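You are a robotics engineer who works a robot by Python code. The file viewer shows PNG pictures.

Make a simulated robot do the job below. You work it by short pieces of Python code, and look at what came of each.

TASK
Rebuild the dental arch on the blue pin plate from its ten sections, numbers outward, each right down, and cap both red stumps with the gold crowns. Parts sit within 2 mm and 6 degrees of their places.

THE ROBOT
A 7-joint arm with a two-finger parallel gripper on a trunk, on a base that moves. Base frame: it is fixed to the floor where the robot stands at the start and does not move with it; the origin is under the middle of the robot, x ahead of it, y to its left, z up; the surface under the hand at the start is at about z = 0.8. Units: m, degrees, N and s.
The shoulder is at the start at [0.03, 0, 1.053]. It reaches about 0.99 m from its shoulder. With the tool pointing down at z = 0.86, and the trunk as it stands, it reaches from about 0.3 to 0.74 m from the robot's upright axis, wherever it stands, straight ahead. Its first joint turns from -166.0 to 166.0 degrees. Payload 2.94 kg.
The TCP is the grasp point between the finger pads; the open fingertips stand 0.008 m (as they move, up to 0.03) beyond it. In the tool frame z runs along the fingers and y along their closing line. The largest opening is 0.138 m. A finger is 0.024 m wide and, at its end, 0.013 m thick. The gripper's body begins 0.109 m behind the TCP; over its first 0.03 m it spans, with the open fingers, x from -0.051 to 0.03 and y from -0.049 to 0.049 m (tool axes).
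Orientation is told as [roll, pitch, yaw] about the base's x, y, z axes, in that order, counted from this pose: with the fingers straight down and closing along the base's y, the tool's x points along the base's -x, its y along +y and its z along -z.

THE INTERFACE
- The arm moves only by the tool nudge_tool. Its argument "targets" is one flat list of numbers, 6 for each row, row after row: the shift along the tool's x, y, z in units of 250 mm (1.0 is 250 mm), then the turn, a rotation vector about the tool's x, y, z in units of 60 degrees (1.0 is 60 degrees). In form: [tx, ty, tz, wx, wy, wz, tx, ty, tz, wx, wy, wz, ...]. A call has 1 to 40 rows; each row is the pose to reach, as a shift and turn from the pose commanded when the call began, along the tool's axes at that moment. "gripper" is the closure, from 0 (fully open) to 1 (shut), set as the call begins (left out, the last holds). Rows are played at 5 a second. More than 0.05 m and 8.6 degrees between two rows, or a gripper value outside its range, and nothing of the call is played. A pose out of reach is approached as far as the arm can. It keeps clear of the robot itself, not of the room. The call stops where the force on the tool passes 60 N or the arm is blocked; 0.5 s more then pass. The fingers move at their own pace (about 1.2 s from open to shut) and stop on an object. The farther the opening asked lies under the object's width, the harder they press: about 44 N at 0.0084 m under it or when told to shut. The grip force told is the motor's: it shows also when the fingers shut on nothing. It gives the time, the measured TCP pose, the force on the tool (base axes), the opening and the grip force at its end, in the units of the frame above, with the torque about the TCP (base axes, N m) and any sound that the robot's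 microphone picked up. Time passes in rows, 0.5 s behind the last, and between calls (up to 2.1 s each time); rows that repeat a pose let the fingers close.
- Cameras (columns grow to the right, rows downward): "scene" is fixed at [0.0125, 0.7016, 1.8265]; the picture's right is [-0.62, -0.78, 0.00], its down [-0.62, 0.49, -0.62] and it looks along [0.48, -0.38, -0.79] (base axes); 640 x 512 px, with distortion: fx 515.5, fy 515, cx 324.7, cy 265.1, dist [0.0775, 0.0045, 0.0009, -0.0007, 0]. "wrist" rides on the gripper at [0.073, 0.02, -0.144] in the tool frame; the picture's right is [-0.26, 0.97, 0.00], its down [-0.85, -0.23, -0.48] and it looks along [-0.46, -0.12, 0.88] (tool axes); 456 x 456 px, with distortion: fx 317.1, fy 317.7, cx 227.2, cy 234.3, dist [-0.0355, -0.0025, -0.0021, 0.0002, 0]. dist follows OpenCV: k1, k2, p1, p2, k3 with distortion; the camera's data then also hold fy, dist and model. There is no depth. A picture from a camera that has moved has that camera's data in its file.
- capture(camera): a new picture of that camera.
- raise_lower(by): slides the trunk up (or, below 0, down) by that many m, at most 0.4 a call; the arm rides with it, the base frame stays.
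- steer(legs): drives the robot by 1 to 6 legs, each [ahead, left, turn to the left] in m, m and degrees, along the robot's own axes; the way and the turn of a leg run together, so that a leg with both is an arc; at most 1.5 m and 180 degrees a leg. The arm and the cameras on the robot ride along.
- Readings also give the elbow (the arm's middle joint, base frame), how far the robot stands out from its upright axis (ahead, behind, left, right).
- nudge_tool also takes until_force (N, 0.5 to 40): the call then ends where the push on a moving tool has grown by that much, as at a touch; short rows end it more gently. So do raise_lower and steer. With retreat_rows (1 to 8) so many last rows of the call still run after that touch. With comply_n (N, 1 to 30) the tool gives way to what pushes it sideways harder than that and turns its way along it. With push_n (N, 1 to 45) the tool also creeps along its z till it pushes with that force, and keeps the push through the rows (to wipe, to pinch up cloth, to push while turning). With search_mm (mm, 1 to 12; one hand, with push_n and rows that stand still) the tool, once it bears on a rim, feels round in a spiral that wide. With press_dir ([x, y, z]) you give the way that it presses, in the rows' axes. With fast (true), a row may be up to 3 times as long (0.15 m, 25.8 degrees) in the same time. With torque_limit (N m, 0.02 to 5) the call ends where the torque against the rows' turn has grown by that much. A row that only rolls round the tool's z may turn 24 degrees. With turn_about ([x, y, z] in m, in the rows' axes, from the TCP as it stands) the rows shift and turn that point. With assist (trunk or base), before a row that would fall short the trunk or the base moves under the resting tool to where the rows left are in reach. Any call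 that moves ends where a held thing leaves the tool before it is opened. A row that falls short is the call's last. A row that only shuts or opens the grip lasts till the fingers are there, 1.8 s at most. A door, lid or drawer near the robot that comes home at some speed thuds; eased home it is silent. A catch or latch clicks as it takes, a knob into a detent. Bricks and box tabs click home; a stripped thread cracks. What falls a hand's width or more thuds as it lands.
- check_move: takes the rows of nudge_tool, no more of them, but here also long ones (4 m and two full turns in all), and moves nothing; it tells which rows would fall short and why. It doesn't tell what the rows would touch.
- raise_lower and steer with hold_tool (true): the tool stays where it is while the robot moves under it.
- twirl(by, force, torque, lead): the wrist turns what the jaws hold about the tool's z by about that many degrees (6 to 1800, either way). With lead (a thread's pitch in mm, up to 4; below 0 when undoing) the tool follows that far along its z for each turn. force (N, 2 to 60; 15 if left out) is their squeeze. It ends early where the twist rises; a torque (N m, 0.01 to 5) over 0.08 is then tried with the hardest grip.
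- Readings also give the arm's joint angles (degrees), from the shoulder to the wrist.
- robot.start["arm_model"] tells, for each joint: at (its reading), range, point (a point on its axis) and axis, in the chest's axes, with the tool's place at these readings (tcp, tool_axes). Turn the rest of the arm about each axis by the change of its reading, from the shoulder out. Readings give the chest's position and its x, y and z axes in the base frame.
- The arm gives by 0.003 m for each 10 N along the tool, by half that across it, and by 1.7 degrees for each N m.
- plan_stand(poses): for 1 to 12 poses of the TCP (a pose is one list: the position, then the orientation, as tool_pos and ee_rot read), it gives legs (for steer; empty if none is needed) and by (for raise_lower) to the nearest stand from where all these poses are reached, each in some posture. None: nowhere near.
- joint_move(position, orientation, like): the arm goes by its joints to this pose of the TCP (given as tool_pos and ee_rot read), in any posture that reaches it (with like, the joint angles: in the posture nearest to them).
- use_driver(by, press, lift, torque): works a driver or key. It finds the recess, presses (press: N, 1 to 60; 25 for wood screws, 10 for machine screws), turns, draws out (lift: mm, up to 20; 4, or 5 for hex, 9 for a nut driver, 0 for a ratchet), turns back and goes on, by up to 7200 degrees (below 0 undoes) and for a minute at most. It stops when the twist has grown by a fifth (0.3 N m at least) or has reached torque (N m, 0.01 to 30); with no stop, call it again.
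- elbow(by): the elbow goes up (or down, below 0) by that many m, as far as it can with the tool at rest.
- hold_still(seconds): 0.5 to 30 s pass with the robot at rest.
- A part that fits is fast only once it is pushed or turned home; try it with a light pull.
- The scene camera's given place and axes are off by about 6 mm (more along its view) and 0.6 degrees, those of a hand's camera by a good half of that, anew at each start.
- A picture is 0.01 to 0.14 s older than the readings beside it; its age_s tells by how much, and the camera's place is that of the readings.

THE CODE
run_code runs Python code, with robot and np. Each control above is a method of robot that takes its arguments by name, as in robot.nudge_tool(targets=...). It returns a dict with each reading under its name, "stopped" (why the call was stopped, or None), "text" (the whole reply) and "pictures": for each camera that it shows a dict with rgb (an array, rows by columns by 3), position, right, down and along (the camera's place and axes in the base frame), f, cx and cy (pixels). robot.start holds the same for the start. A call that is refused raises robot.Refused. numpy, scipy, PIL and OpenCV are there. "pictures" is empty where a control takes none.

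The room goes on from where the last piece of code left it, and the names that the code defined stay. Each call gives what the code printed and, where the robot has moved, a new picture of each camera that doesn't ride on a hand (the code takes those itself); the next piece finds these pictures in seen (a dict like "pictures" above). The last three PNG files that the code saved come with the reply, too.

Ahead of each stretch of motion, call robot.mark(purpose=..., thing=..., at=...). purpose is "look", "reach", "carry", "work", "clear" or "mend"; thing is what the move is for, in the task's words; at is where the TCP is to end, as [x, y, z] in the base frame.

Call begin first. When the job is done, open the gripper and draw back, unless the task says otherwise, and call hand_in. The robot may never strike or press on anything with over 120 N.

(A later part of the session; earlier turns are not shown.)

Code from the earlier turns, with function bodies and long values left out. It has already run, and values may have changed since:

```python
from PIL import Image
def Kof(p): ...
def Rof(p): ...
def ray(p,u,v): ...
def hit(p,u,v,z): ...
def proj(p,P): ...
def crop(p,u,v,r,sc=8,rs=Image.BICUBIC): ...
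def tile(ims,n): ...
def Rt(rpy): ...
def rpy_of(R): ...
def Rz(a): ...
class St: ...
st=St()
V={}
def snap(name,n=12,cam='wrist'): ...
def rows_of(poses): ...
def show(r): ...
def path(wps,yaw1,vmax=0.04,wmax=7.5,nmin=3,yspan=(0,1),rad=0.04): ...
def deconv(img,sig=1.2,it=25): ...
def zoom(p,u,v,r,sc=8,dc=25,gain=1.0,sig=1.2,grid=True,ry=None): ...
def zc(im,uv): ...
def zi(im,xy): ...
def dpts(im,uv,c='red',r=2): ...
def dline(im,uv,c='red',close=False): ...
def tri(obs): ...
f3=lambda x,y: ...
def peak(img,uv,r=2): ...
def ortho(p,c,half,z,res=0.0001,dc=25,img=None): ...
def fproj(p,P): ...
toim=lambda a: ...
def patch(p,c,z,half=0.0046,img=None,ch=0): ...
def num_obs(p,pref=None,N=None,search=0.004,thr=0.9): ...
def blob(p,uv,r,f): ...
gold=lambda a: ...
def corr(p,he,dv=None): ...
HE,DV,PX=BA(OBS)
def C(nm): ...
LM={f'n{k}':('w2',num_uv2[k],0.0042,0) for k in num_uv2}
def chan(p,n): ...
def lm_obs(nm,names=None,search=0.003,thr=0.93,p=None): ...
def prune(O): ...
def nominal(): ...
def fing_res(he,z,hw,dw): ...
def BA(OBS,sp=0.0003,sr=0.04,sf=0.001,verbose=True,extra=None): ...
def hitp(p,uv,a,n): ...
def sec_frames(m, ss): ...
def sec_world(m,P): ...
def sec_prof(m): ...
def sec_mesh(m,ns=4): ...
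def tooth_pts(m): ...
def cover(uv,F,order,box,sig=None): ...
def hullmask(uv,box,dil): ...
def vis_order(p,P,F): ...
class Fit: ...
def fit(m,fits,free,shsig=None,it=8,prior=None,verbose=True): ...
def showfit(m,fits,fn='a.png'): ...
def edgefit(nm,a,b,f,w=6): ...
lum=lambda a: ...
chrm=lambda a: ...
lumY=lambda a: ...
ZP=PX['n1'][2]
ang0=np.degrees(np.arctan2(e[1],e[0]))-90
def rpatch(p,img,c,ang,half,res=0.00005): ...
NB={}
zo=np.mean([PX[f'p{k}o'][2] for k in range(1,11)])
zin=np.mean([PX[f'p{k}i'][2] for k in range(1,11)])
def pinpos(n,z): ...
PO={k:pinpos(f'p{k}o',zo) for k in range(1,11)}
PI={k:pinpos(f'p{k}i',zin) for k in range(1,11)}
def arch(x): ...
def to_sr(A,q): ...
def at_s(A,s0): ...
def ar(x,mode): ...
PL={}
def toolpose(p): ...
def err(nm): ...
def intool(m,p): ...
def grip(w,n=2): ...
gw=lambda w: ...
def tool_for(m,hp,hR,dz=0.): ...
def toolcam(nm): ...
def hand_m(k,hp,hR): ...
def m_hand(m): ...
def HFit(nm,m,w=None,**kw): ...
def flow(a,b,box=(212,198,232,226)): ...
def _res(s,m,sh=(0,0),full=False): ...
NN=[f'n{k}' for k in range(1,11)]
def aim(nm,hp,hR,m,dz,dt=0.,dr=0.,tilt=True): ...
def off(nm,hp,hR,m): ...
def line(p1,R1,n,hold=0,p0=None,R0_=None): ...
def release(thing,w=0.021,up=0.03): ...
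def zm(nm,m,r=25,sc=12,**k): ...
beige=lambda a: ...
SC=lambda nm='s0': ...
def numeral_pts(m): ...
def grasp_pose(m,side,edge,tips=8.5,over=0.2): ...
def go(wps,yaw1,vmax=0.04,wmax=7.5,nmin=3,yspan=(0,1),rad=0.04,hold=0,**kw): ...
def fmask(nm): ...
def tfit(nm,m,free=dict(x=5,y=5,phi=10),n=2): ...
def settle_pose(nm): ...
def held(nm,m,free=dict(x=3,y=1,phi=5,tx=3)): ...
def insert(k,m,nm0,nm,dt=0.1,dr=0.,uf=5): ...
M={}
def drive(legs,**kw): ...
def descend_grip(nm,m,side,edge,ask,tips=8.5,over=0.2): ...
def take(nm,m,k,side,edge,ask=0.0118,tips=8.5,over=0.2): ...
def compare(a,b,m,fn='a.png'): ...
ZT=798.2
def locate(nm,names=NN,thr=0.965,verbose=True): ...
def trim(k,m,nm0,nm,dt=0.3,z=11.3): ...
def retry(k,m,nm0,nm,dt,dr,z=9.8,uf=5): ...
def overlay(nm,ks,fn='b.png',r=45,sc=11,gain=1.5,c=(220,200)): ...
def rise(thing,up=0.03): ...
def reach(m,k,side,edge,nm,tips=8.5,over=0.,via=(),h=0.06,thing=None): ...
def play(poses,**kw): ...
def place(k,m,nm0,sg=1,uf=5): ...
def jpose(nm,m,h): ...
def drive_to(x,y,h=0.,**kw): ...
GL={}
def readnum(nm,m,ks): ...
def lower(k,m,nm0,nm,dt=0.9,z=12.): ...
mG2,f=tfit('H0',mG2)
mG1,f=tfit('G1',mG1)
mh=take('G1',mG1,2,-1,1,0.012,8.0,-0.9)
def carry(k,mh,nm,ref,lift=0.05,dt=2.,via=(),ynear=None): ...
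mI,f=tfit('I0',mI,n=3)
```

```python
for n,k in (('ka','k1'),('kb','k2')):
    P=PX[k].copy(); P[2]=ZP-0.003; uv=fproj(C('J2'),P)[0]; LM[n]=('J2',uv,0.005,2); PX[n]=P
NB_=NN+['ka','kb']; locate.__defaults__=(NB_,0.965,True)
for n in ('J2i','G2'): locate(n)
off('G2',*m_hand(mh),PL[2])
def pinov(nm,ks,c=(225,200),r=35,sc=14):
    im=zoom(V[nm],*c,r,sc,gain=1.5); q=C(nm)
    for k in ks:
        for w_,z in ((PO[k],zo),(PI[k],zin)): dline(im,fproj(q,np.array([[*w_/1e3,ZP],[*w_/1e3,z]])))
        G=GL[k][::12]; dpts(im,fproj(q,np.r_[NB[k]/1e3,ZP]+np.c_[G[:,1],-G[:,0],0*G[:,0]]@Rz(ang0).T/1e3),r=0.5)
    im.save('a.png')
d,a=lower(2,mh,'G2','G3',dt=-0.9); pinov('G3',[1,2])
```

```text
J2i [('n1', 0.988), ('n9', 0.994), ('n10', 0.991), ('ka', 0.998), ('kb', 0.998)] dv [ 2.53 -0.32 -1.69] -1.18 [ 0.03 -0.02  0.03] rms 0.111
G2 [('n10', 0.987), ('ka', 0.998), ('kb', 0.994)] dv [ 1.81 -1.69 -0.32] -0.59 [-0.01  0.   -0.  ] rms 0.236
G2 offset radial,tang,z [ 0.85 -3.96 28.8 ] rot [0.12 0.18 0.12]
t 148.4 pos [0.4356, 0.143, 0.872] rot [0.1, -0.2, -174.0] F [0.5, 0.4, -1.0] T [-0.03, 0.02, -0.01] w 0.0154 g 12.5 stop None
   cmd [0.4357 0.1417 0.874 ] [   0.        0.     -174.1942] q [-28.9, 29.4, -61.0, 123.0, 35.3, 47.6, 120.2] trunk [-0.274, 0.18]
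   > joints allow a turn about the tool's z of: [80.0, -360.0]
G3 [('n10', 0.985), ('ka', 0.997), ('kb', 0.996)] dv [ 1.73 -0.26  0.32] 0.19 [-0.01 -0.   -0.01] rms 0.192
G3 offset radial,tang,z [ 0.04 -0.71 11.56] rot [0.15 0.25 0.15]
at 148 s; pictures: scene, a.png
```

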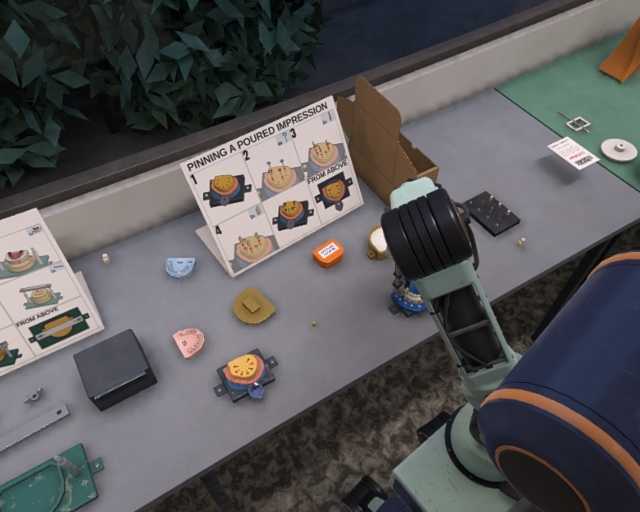

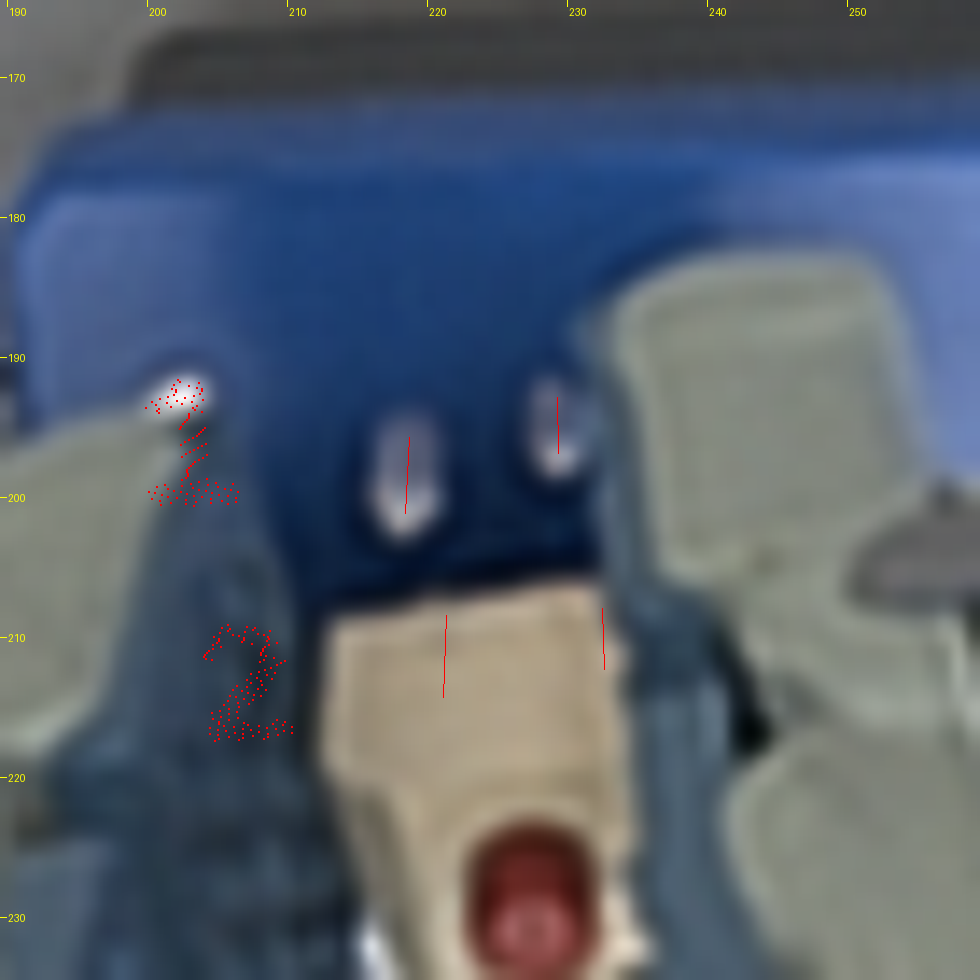

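```python
mh2=dict(mh); insert(2,mh2,'G3','G4',dt=-0.35,uf=5)
```

```text
t 149.7 pos [0.4352, 0.1418, 0.87] rot [0.2, -0.2, -174.5] F [1.4, 0.6, 1.0] T [0.01, -0.01, 0.01] w 0.0154 g 12.8 stop stopped in row 4: the force on the tool changed by as much as was asked; the commanded pose now lies on the row's line, as far along as the tool got
   cmd [0.4353 0.1414 0.87  ] [   0.        0.     -174.3464] q [-28.6, 29.6, -60.9, 122.9, 35.6, 47.5, 120.3] trunk [-0.274, 0.179]
   > joints allow a turn about the tool's z of: [80.0, -360.0]
   > stopped in row 4: the force on the tool changed by as much as was asked; the commanded pose now lies on the row's line, as far along as the tool got
G4 [('n10', 0.984), ('ka', 0.997), ('kb', 0.995)] dv [ 2.78 -1.88 -0.04] -0.7 [-0.02  0.01 -0.01] rms 0.237
G4 offset radial,tang,z [-1.32 -0.08  9.55] rot [ 0.03  0.17 -0.41]
at 150 s; pictures: scene, b.png
```

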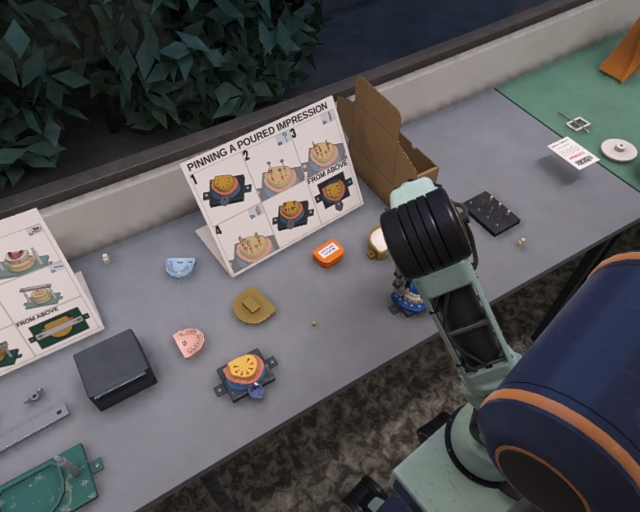

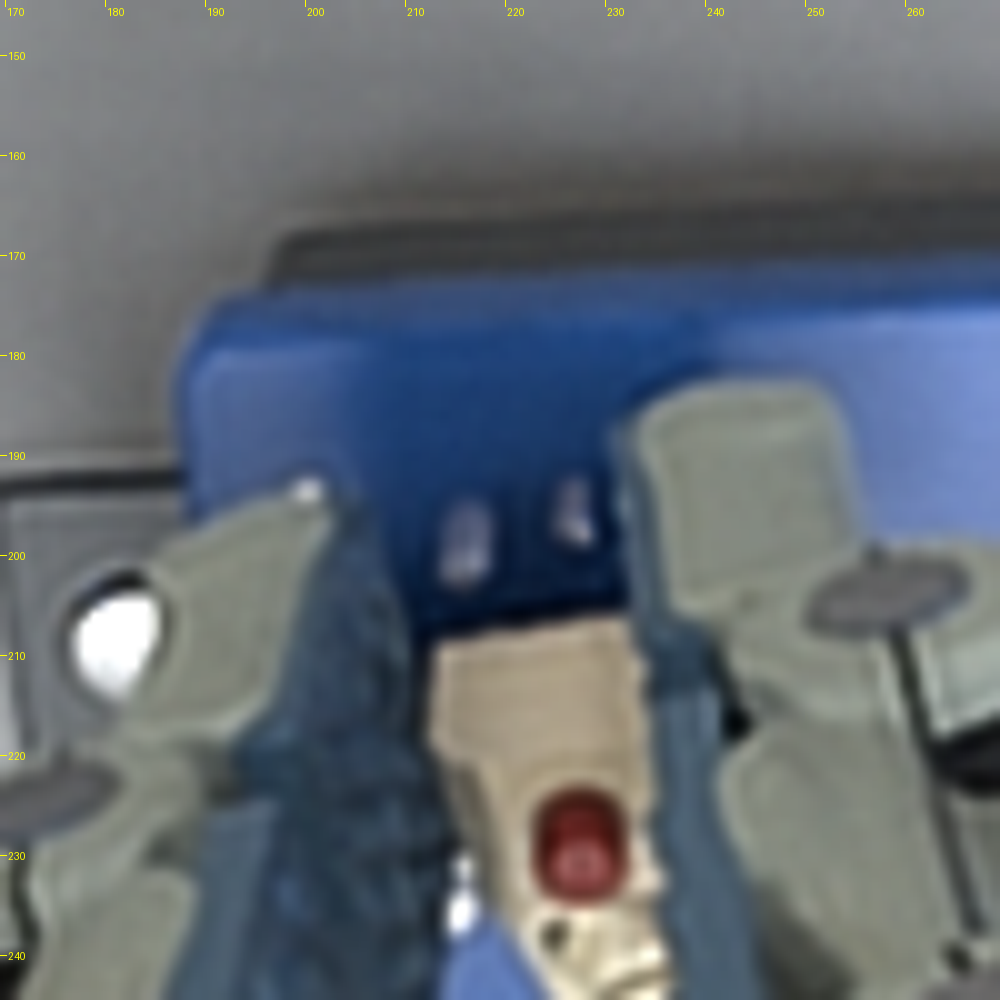

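```python
retry(2,mh2,'G4','G5',-0.4,-0.1,z=10.5)
```

```text
G4 offset radial,tang,z [-1.32 -0.08  9.55] rot [ 0.03  0.17 -0.41]
t 152.1 pos [0.4343, 0.1426, 0.8617] rot [0.2, -0.2, -174.5] F [-0.1, 0.3, 3.5] T [0.02, 0.02, 0.01] w 0.0154 g 13.1 stop None
   cmd [0.4355 0.1427 0.858 ] [   0.        0.     -174.3464] q [-27.7, 30.5, -59.5, 123.5, 37.0, 46.2, 119.5] trunk [-0.274, 0.179]
   > joints allow a turn about the tool's z of: [80.0, -360.0]
G5 [('n10', 0.988), ('ka', 0.996), ('kb', 0.993)] dv [ 1.92 -0.35 -0.34] -1.06 [0.   0.01 0.04] rms 0.297
G5 offset radial,tang,z [ 0.58  0.15 -0.01] rot [ 0.09  0.26 -0.3 ]
at 152 s; pictures: scene, b.png
```

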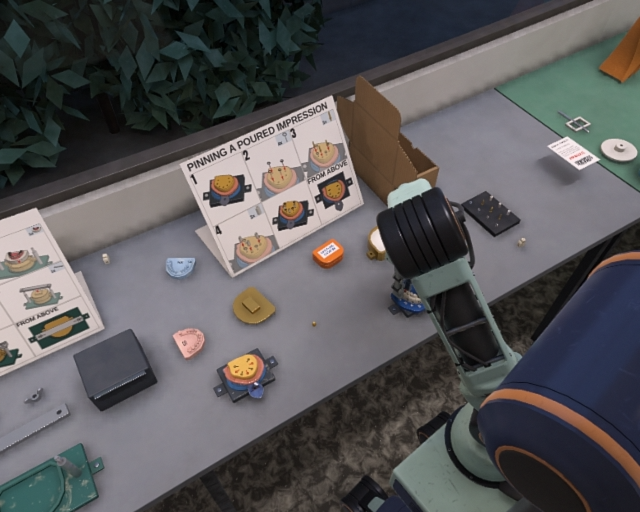

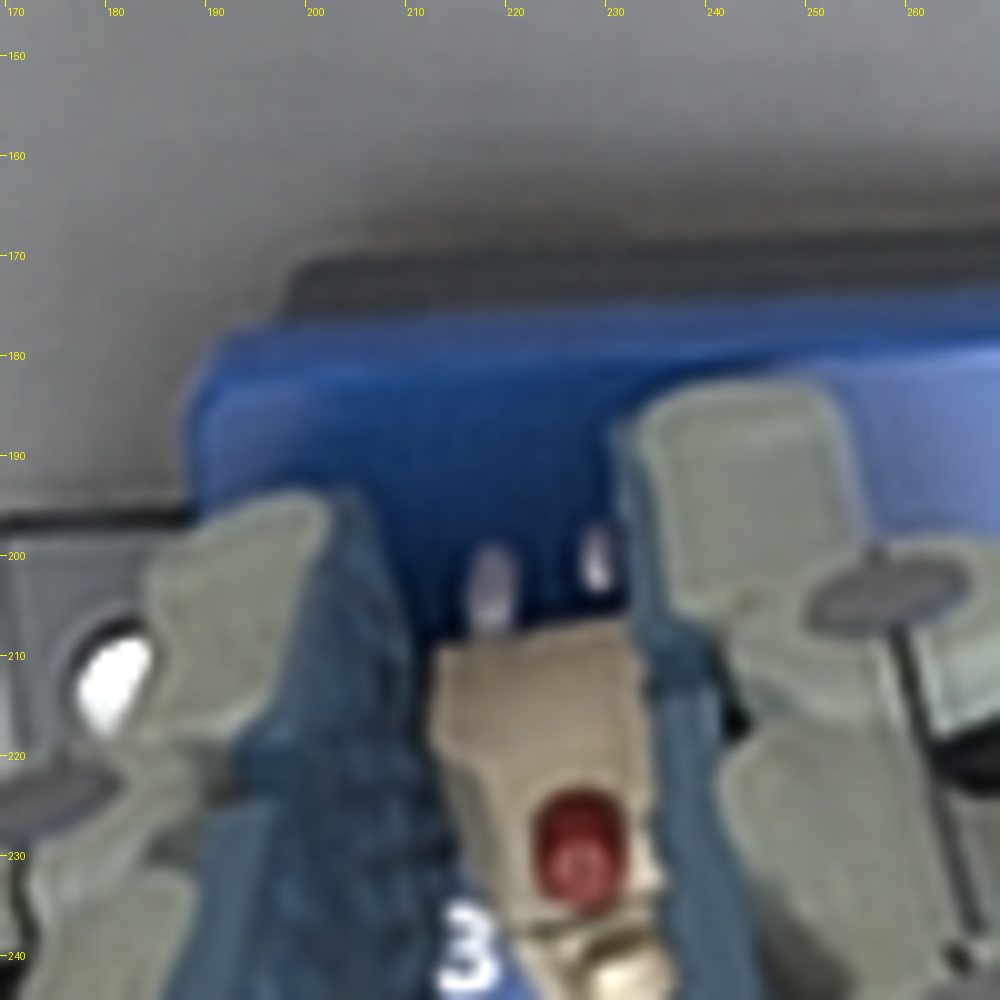

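```python
def release(thing,w=0.021,up=0.03,z0=0.):
    p1=st.p+[0,0,up+z0]; robot.mark(purpose='clear',thing=thing,at=list(p1))
    y=rpy_of(st.R)[2]; st.yaw=y+360*round((st.yaw-y)/360)
    poses=[(st.p+np.array([0,0,z0+up*f]),st.R) for f in (0,0.12,0.5)]+[(p1,Rt([0,0,st.yaw]))]
    return play(poses,gripper=gw(w))
release('section 2',0.021,0.035,0.003)
snap('G6',8); locate('G6'); overlay('G6',[2,9],c=(262,208),r=60,sc=7,fn='c.png')
mI.update(phi=70)
mI1=reach(mI,1,1,1,'I1',over=-0.8,h=0.06)
```

```text
t 153.3 pos [0.4347, 0.1435, 0.8972] rot [0.2, -0.1, -174.5] F [-1.3, -0.2, 0.2] T [0.02, 0.03, -0.03] w 0.021 g 0.0 stop None
   cmd [0.4355 0.1427 0.896 ] [   0.        0.     -174.3464] q [-32.3, 26.7, -64.8, 121.9, 31.6, 50.5, 123.6] trunk [-0.274, 0.179]
   > joints allow a turn about the tool's z of: [80.0, -330.0]
G6 [('n1', 0.984), ('n2', 0.969), ('n10', 0.992), ('ka', 0.997), ('kb', 0.996)] dv [ 2.5  -0.52 -0.53] -0.56 [-0.02 -0.01 -0.05] rms 0.204
[ 0.3735 -0.2171  0.8364] -20.033654510011104 15.245007694162076
t 159.0 pos [0.3714, -0.2171, 0.8575] rot [-0.3, -0.1, -20.0] F [-0.1, 0.0, -0.1] T [0.02, 0.0, 0.02] w 0.0286 g 0.0 stop None
   cmd [ 0.3735 -0.2171  0.8564] [  0.       0.     -20.0337] q [47.2, 45.1, -20.2, 79.4, 16.7, 58.2, -50.3] trunk [-0.274, 0.179]
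   > mean force: [-0.12, -0.31, 0.16]
   > joints allow a turn about the tool's z of: [250.0, -160.0]
rms 1.89 x=368.09(0.02) y=-215.37(0.02) phi=73.10(0.18) []
[0.005  0.0003 0.0596] (array([-0.001 , -0.0001,  0.0014]), array([-0.1543, -0.0945,  0.0648]))
at 159 s; pictures: scene, c.png, a.png, w.png
```

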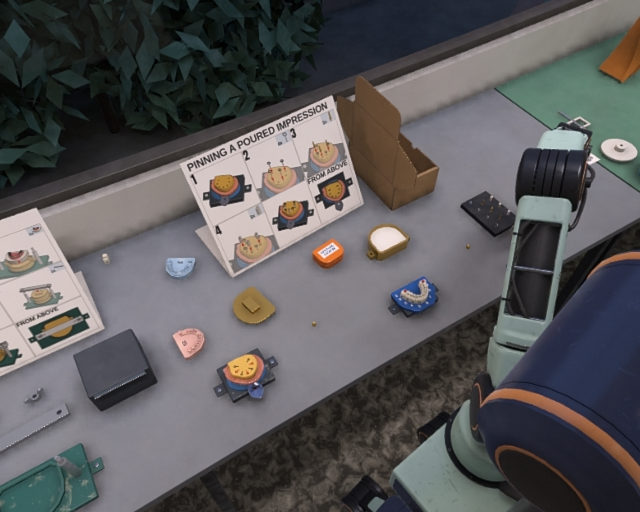

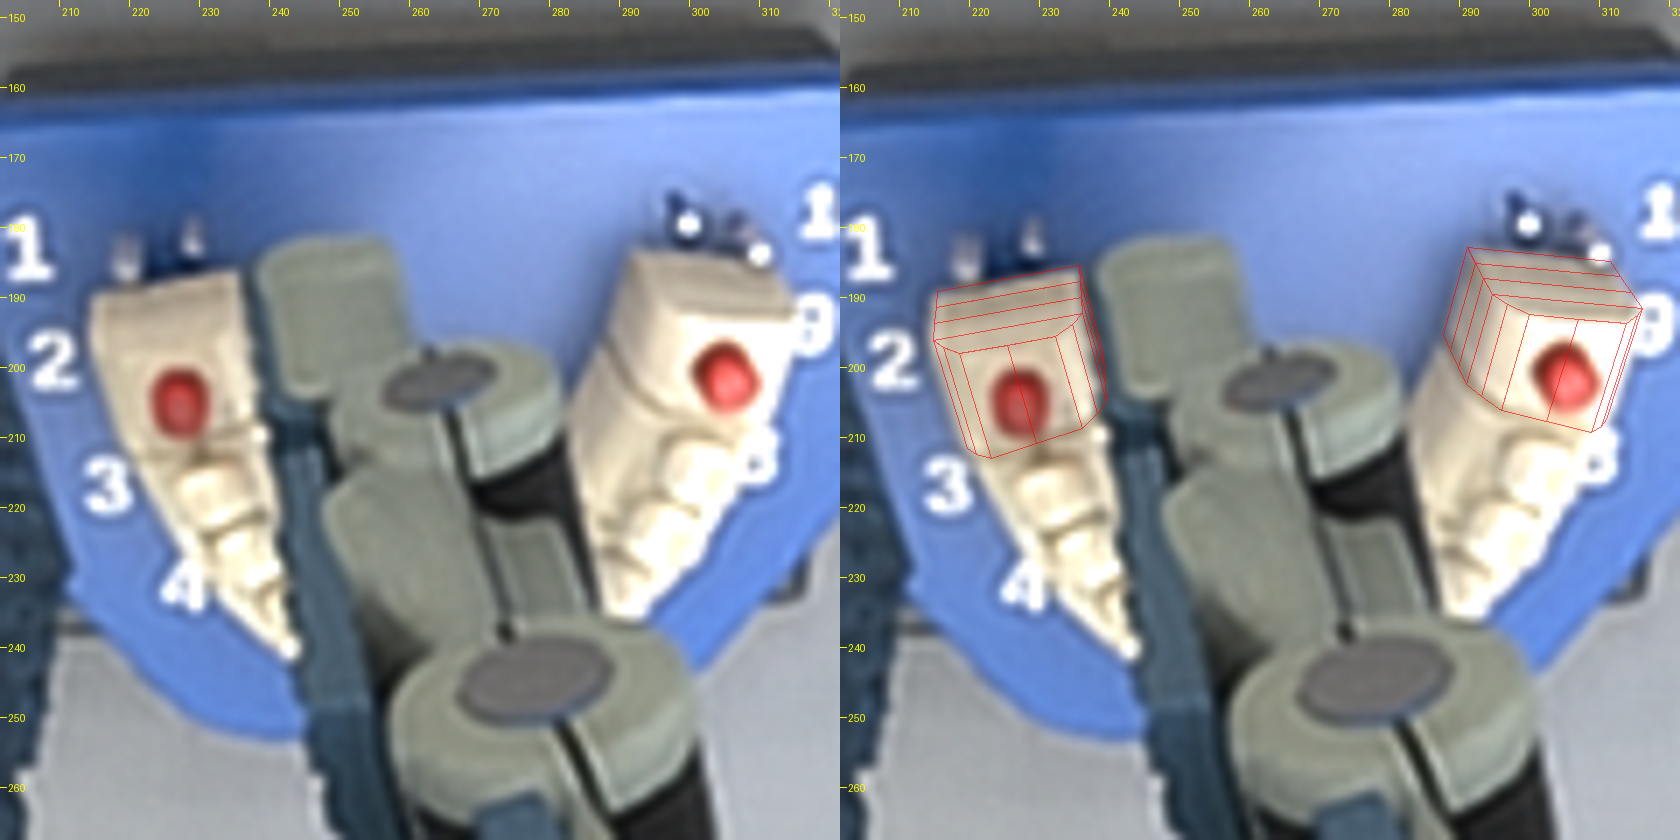

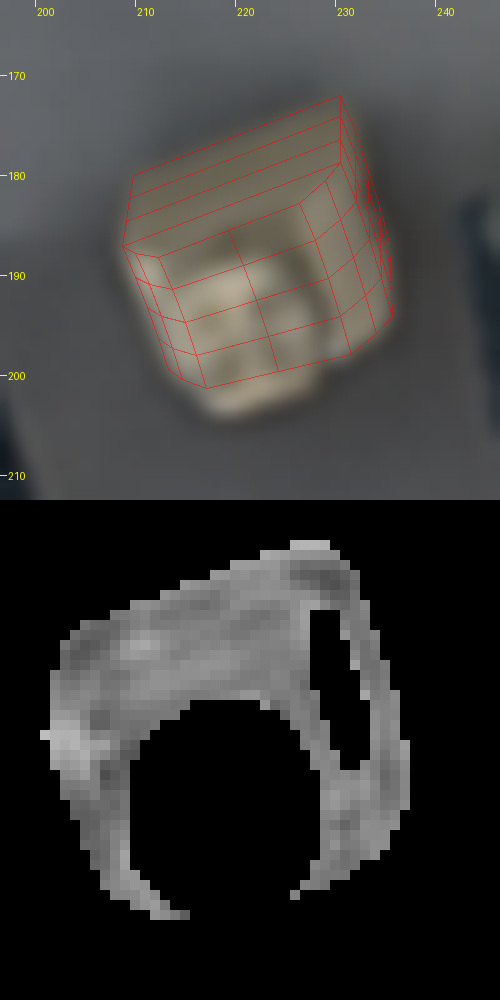

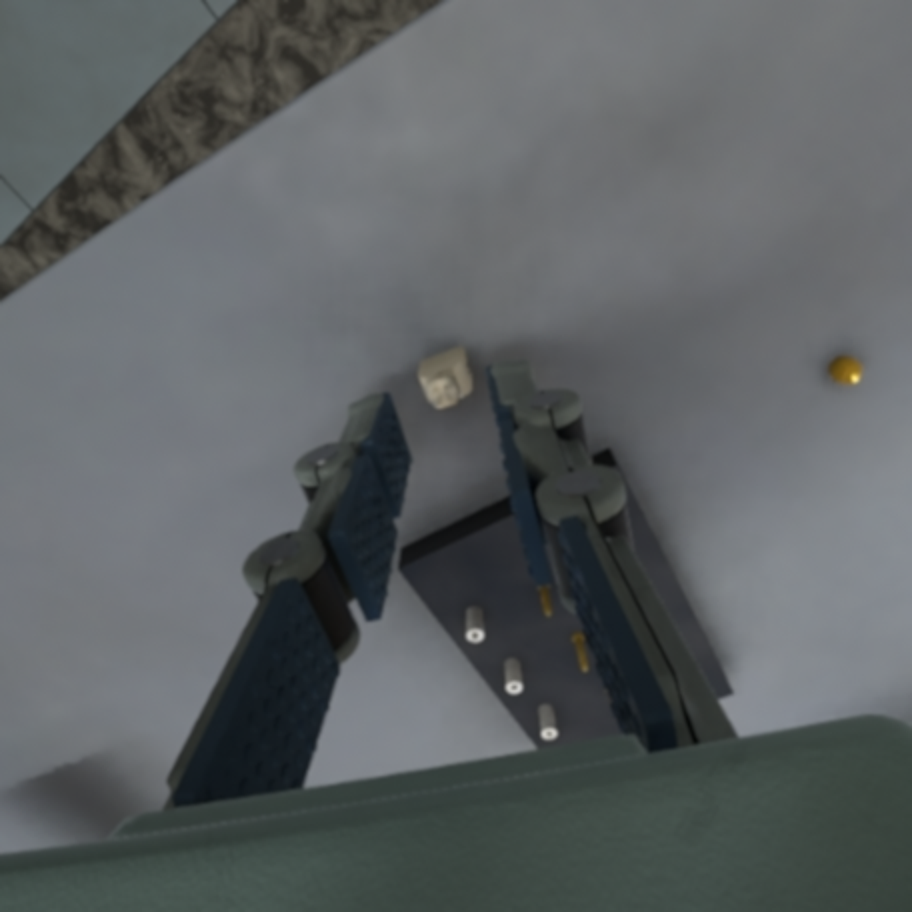

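```python
fit(mI1,[tfit('I1',mI1)[1]],dict(x=5,y=5,phi=10,L=2,th=10))
mh=take('I1',mI1,1,1,1,0.012,7.5,-0.9)
```

```text
rms 1.89 x=368.09(0.02) y=-215.37(0.02) phi=73.10(0.18) []
rms 1.85 x=368.20(0.02) y=-215.39(0.02) phi=74.63(0.27) L=10.18(0.05) th=4.14(0.47) []
t 160.1 pos [0.3773, -0.2166, 0.8363] rot [-0.2, -0.2, -16.9] F [1.0, 0.5, 0.0] T [0.0, -0.01, -0.01] w 0.0286 g 0.0 stop None
   cmd [ 0.3772 -0.2178  0.834 ] [  0.       0.     -17.0026] q [47.7, 47.1, -18.9, 79.4, 16.6, 55.9, -52.9] trunk [-0.274, 0.179]
   > joints allow a turn about the tool's z of: [250.0, -160.0]
rms 3.14 x=368.45(0.02) y=-215.25(0.02) phi=72.28(0.17) []
before closing [ 9.1098 -0.546  37.5536] miss [ 0.5286 -0.8641  0.3827]
t 160.9 pos [0.3774, -0.2165, 0.8362] rot [-0.2, -0.2, -16.9] F [-0.1, 0.4, -0.1] T [0.04, -0.01, 0.01] w 0.0153 g 12.5 stop None
   cmd [ 0.3772 -0.2178  0.834 ] [  0.       0.     -17.0026] q [47.7, 47.1, -18.9, 79.4, 16.6, 55.9, -52.9] trunk [-0.274, 0.179]
   > mean force: [0.06, 0.14, -0.05]
   > joints allow a turn about the tool's z of: [250.0, -160.0]
pre {'x': np.float64(-9.11), 'y': np.float64(-0.55), 'z': np.float64(-37.55), 'phi': np.float64(89.19)}
rms 2.16 x=-9.20(0.02) y=-0.16(0.02) phi=89.60(0.18) tx=0.76(0.19) []
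at 161 s; pictures: scene, a.png, b.png
```

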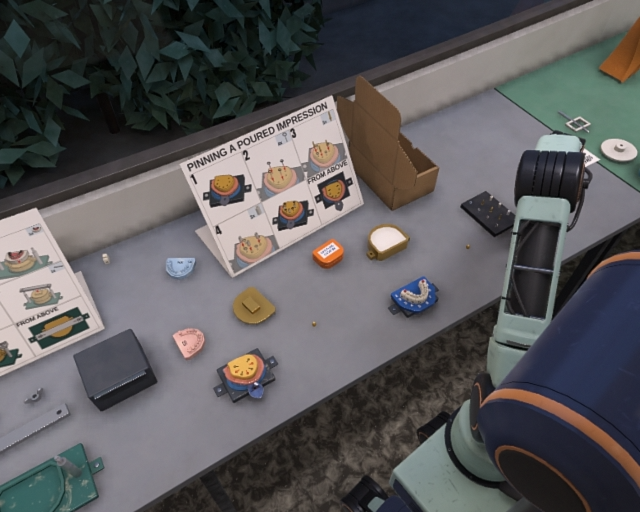

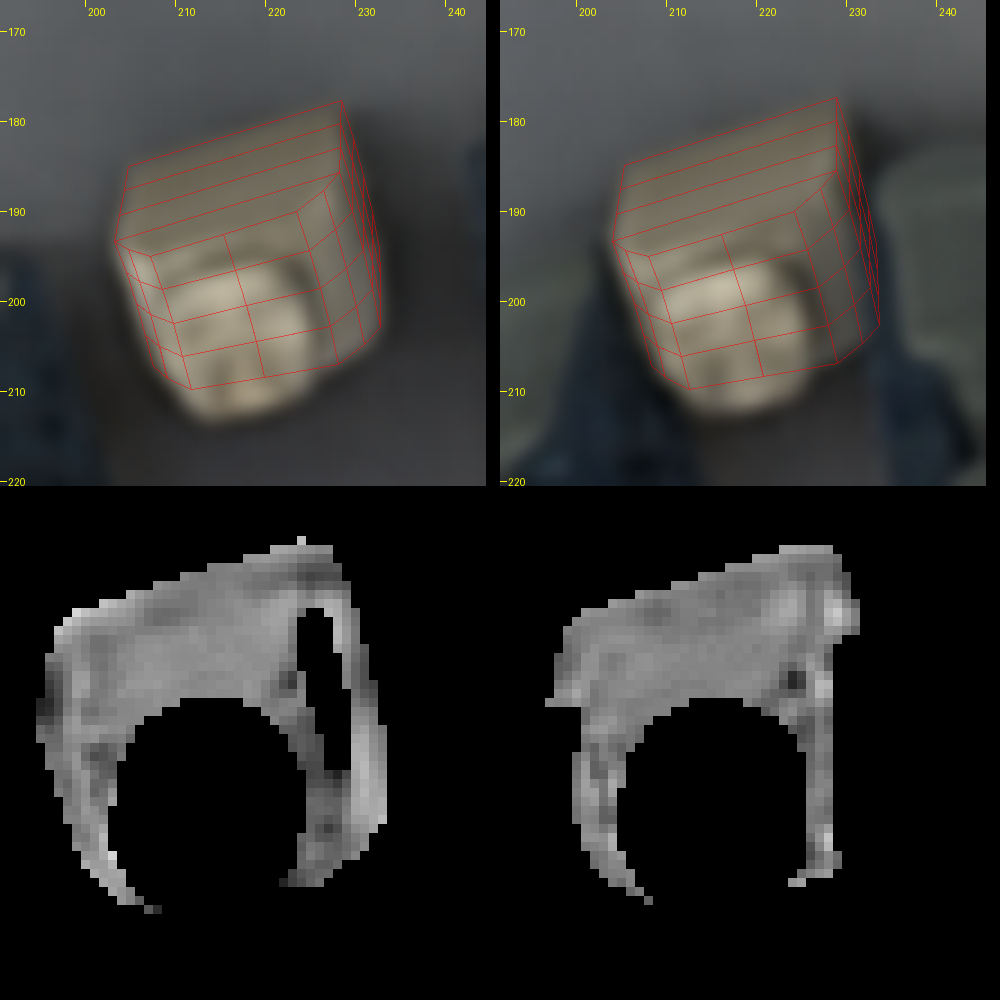

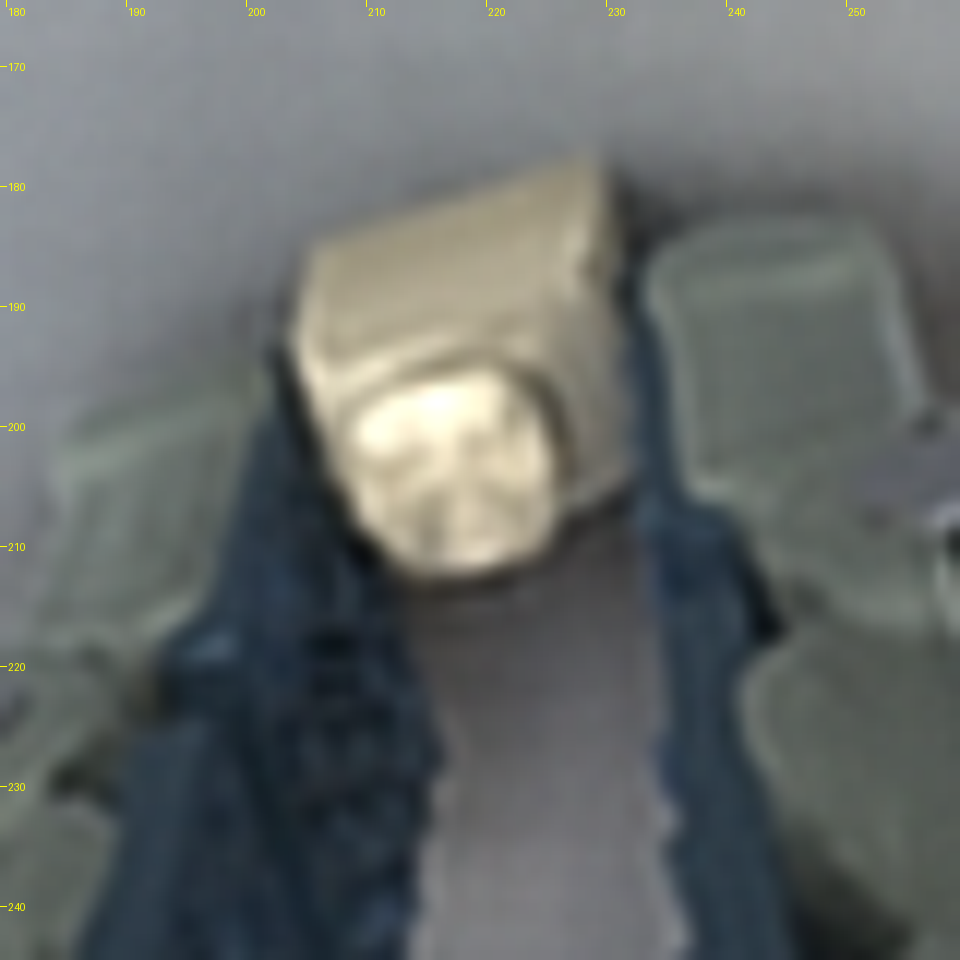

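```python
st.p=st.p+[0,0,0.002]; locate.__defaults__=(NN,0.965,True)
mh.update(x=-9.0,z=-38.1,tx=0)
carry(1,mh,'I2','I1b',lift=0.06,dt=-2.5)
```

```text
t 164.1 pos [0.4487, 0.1424, 0.891] rot [0.1, 0.1, -1.9] F [0.3, 0.0, 0.4] T [0.02, 0.0, 0.04] w 0.0153 g 12.9 stop None
   cmd [0.4494 0.1423 0.8913] [ 0.      0.     -2.0269] q [9.5, 16.6, -13.8, 119.6, 5.6, 44.5, -24.4] trunk [-0.274, 0.179]
   > joints allow a turn about the tool's z of: [250.0, -160.0]
I2 [('n1', 0.99), ('n2', 0.99), ('n3', 0.987), ('n4', 0.995), ('n5', 0.996), ('n6', 0.997)] dv [ 0.01 -0.73  0.53] 0.61 [ 0.01 -0.   -0.07] rms 0.044
I2 offset radial,tang,z [ 0.18 -1.88 29.09] rot [-0.03 -0.05  0.02]
at 164 s; pictures: scene, a.png, b.png
```

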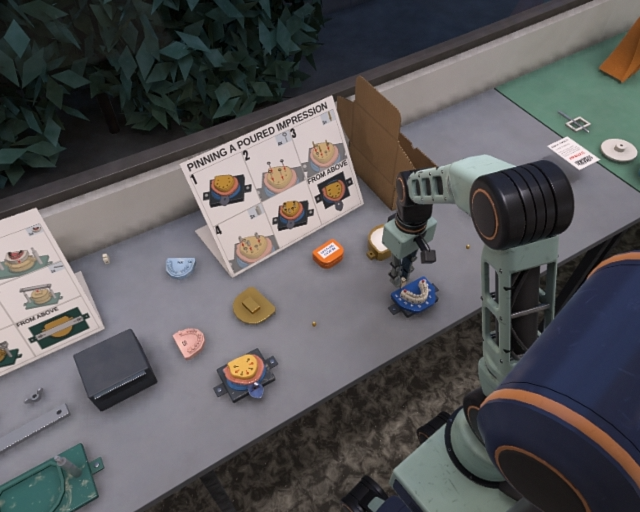

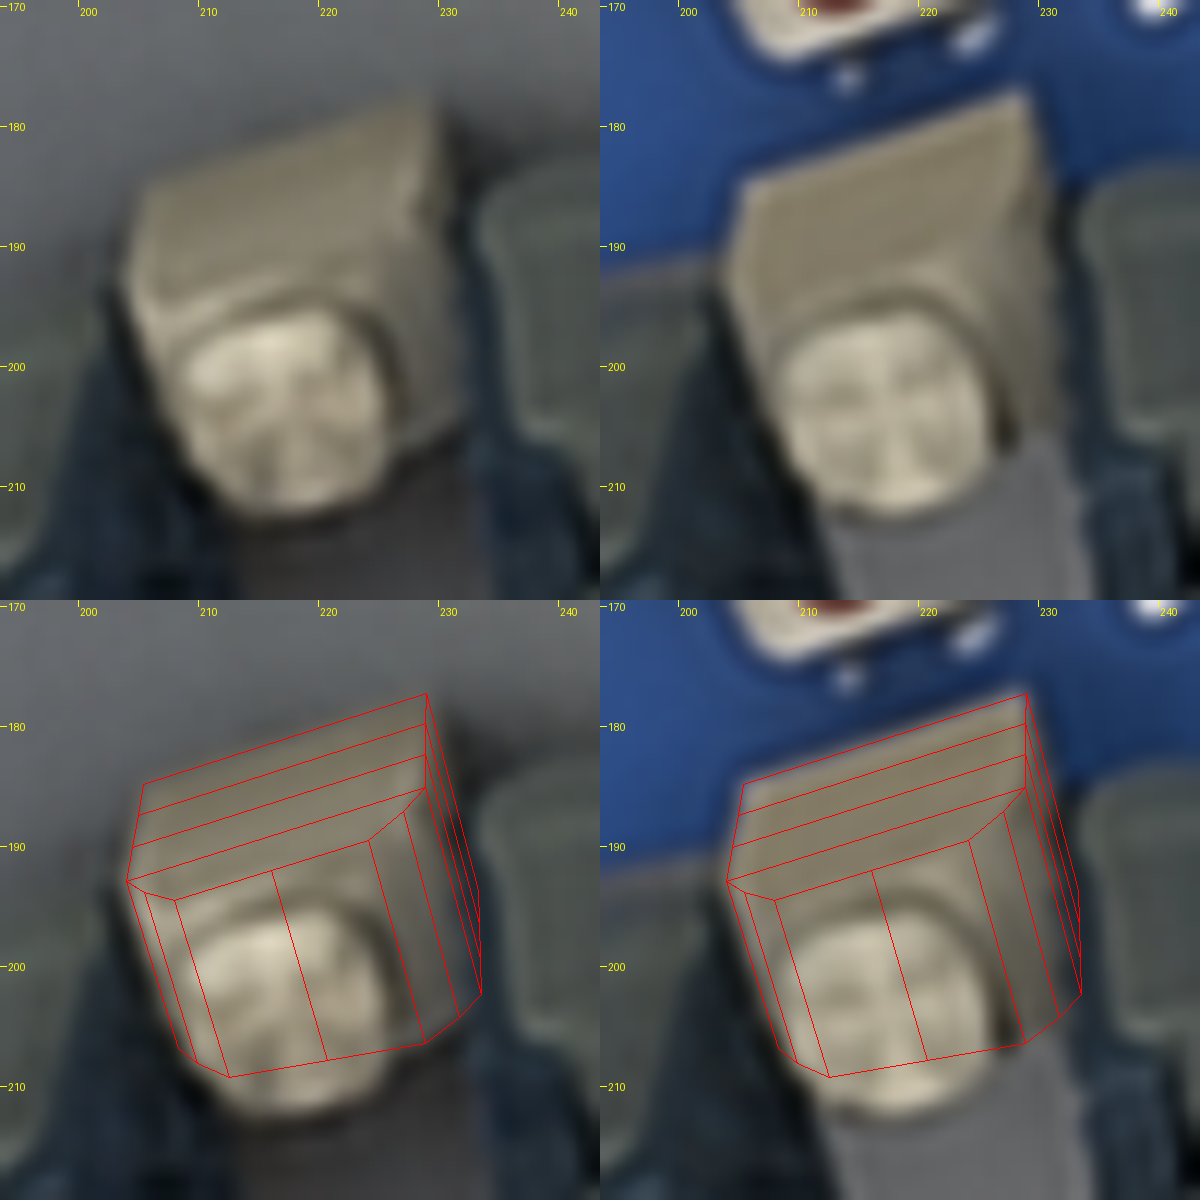

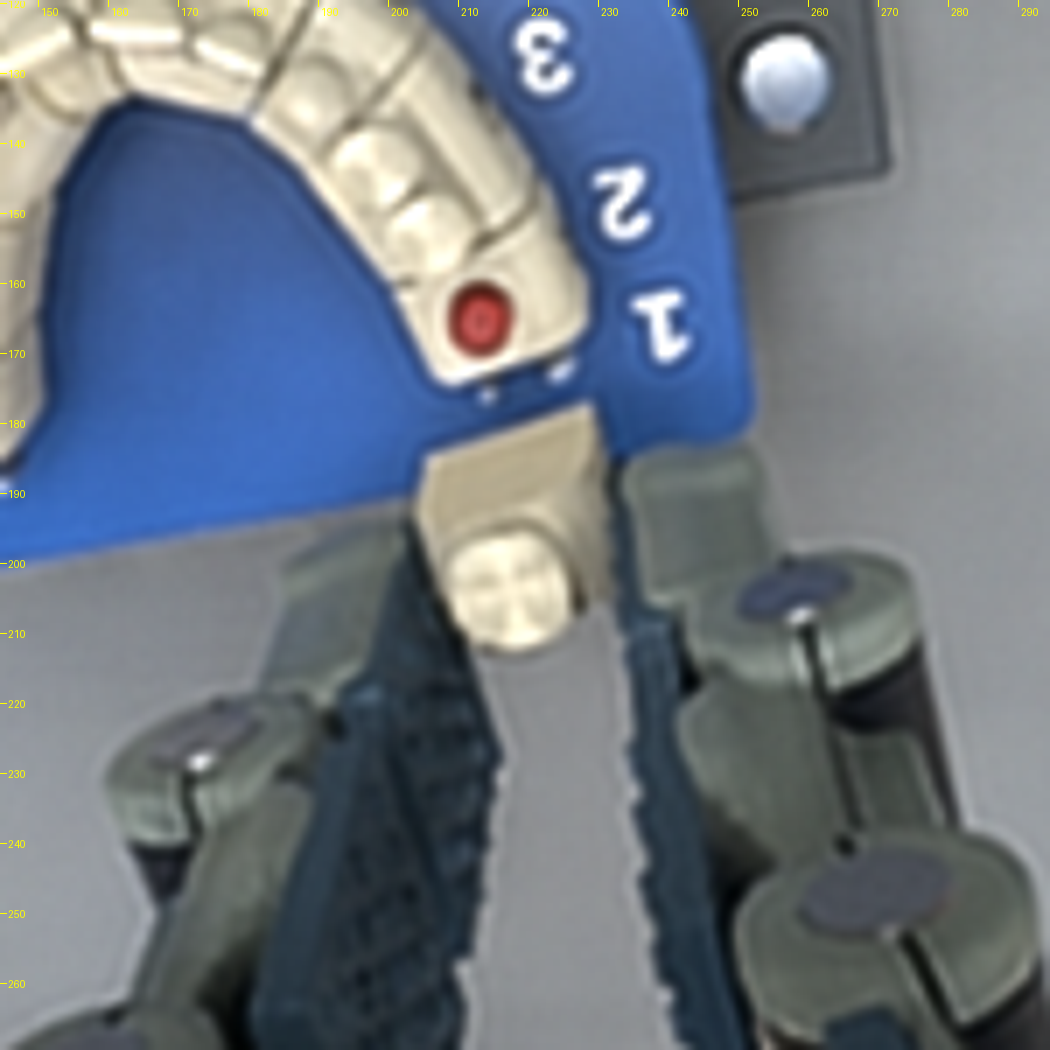

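```python
mh1=dict(mh); place(1,mh1,'I2',-1)
```

```text
t 165.2 pos [0.4477, 0.1414, 0.8733] rot [0.2, 0.1, -1.9] F [0.6, 1.2, 0.8] T [-0.03, 0.03, -0.01] w 0.0153 g 13.0 stop None
   cmd [0.4485 0.1422 0.8742] [ 0.      0.     -2.0478] q [10.0, 18.4, -13.5, 120.6, 6.4, 41.7, -25.2] trunk [-0.274, 0.179]
   > joints allow a turn about the tool's z of: [250.0, -210.0]
I2l [('n1', 0.992), ('n2', 0.991), ('n3', 0.99), ('n4', 0.993), ('n5', 0.995), ('n6', 0.997)] dv [-1.78 -1.26  0.45] 0.35 [ 0.01 -0.03 -0.02] rms 0.056
I2l offset radial,tang,z [ 0.56 -1.06 11.88] rot [-0.09 -0.05 -0.03]
t 167.8 pos [0.4465, 0.1429, 0.8616] rot [0.2, 0.1, -2.0] F [-2.6, 1.9, 1.3] T [0.05, 0.06, -0.02] w 0.0153 g 13.2 stop stopped in row 10: the force on the tool changed by as much as was asked; the commanded pose now lies on the row's line, as far along as the tool got
   cmd [0.4477 0.1417 0.8616] [ 0.      0.     -2.0204] q [10.4, 19.9, -13.1, 121.1, 7.0, 40.0, -25.8] trunk [-0.274, 0.18]
   > joints allow a turn about the tool's z of: [250.0, -210.0]
   > stopped in row 10: the force on the tool changed by as much as was asked; the commanded pose now lies on the row's line, as far along as the tool got
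I2i [('n2', 0.994), ('n3', 0.993), ('n4', 0.994), ('n5', 0.995), ('n6', 0.995)] dv [-0.13 -1.42  0.04] 0.41 [ 0.01 -0.01 -0.08] rms 0.021
I2i offset radial,tang,z [ 0.15 -0.08 -0.6 ] rot [ 0.12 -0.18  0.01]
at 168 s; pictures: scene, b.png
```

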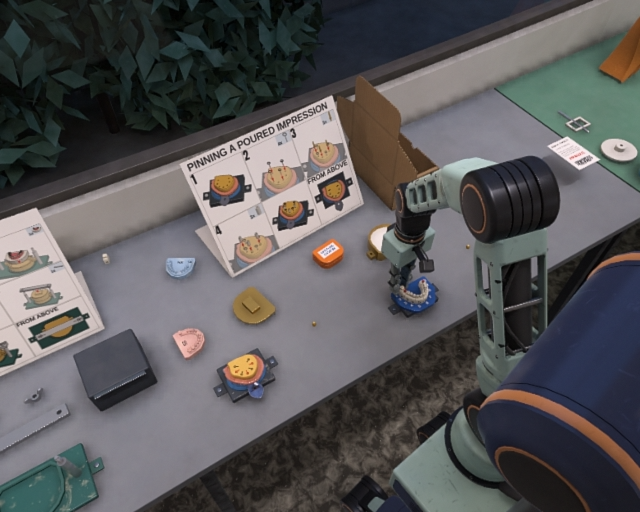

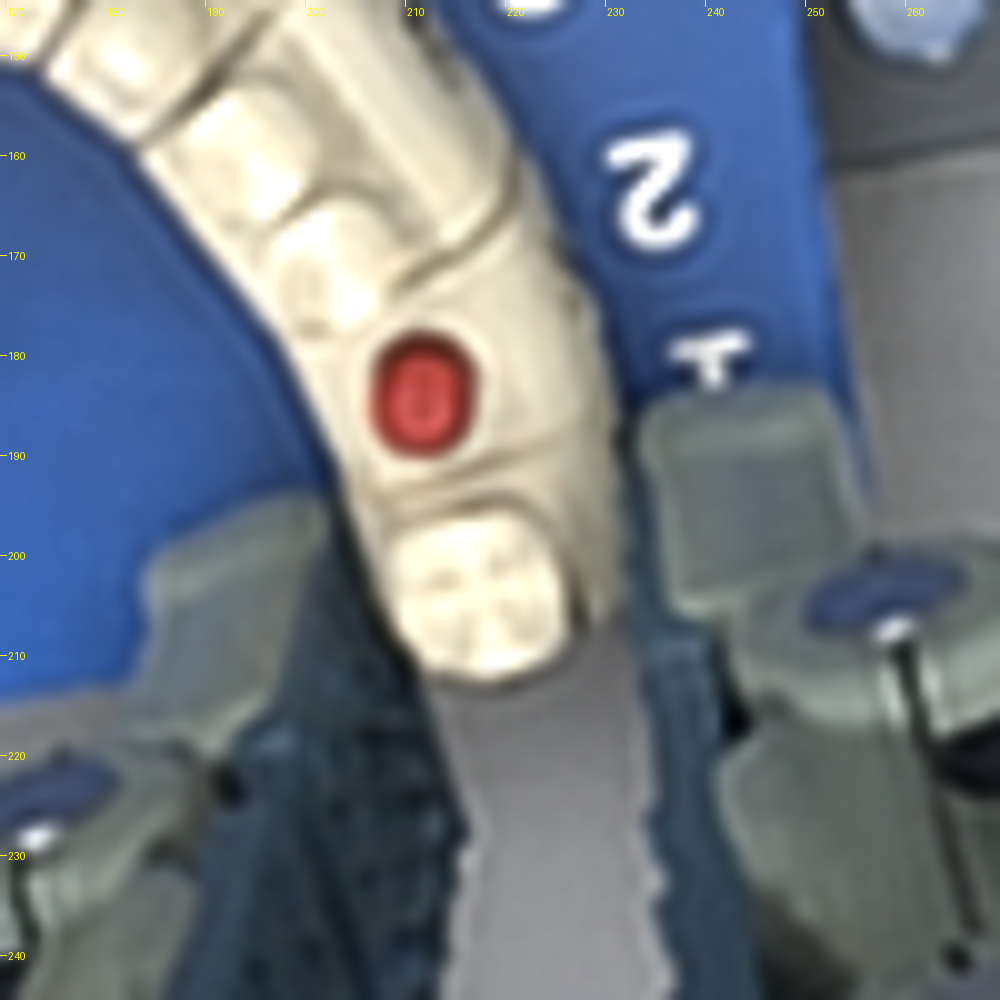

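```python
release('section 1',0.021,0.035)
snap('I5',16); locate('I5')
nT=Rz(-6.5)[:,0]; tT=Rz(-6.5)[:,1]; E0_=np.array([0.304,0,0.798])
dl=lambda P:np.round([(P-E0_)@nT,(P-E0_)@tT,P[2]],4)
print('A',dl(np.array([M['A']['x'],M['A']['y'],ZT])/1e3))
for uv in [(75,260),(130,238),(190,213.5),(410,123),(490,90)]: print('wall',dl(hit(SC(),*uv,0.798)))
for uv in [(0,386),(110,350),(250,299)]: print('wall J0',dl(hit(C('J0'),*uv,0.798)))
a=hit(SC(),233,276,0.798); print('poster R foot',dl(a),'top',dl(hitp(SC(),(180,164),a,tT)))
a=hit(SC(),104,328,0.798); print('poster L foot',dl(a),'top',dl(hitp(SC(),(36,208),a,tT)))
a=hit(SC(),157,382,0.798); print('box',dl(a),dl(hitp(SC(),(146,366),a,tT)))
print('blue model',dl(hit(SC(),180,267,0.82)),'pink',dl(hit(SC(),189,343,0.82)))
print('right leg',dl(hit(SC(),535,341,0.0)),dl(hit(SC(),532,338,0.0)),dl(hit(SC(),538,338,0.0)))
for nm in ('E1','F1','E0'):
    print(nm,fproj(C(nm),np.array([[0.44,0.705,0.],[0.44,0.705,0.4]])))
zoom(V['s0'],110,235,70,8,dc=0,gain=1.3).save('a.png'); toim(V['I5']['img']*1.2).resize((912,912),Image.BICUBIC).save('w.png')
```

```text
t 169.3 pos [0.4483, 0.1435, 0.8972] rot [-0.2, -0.2, -2.1] F [-0.4, -0.5, 0.5] T [0.01, -0.02, 0.02] w 0.0207 g 0.0 stop None
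   cmd [0.4477 0.1417 0.8966] [ 0.      0.     -2.0204] q [9.3, 15.6, -13.9, 119.8, 5.1, 44.9, -23.9] trunk [-0.274, 0.18]
   > joints allow a turn about the tool's z of: [250.0, -160.0]
I5 [('n1', 0.987), ('n2', 0.989), ('n3', 0.987), ('n4', 0.993), ('n5', 0.996), ('n6', 0.995)] dv [-0.98 -0.03 -1.26] -0.43 [ 0.01  0.01 -0.13] rms 0.045
A [0.5959 0.7112 0.7982]
wall [0.6378 0.7767 0.798 ]
wall [0.6379 0.6386 0.798 ]
wall [0.639  0.4734 0.798 ]
wall [ 0.6382 -0.2735  0.798 ]
wall [ 0.6347 -0.6029  0.798 ]
wall J0 [ 0.6364 -0.527   0.798 ]
wall J0 [ 0.6389 -0.3756  0.798 ]
wall J0 [ 0.6375 -0.2221  0.798 ]
poster R foot [0.387  0.4662 0.798 ] top [0.6149 0.4662 0.9881]
poster L foot [0.4069 0.7766 0.798 ] top [0.554  0.7766 1.0586]
box [0.2173 0.7229 0.798 ] [0.1909 0.7229 0.9179]
blue model [0.4633 0.5682 0.82  ] pink [0.2553 0.631  0.82  ]
right leg [ 0.0557 -0.5773  0.    ] [ 0.0714 -0.5773  0.    ] [ 0.0593 -0.5973  0.    ]
E1 [[205.1116  81.42  ]
 [189.4365  92.761 ]]
F1 [[197.9424 110.5691]
 [180.0331 139.5547]]
E0 [[262.9859  49.542 ]
 [283.7441  42.7362]]
at 169 s; pictures: scene, a.png, w.png
```

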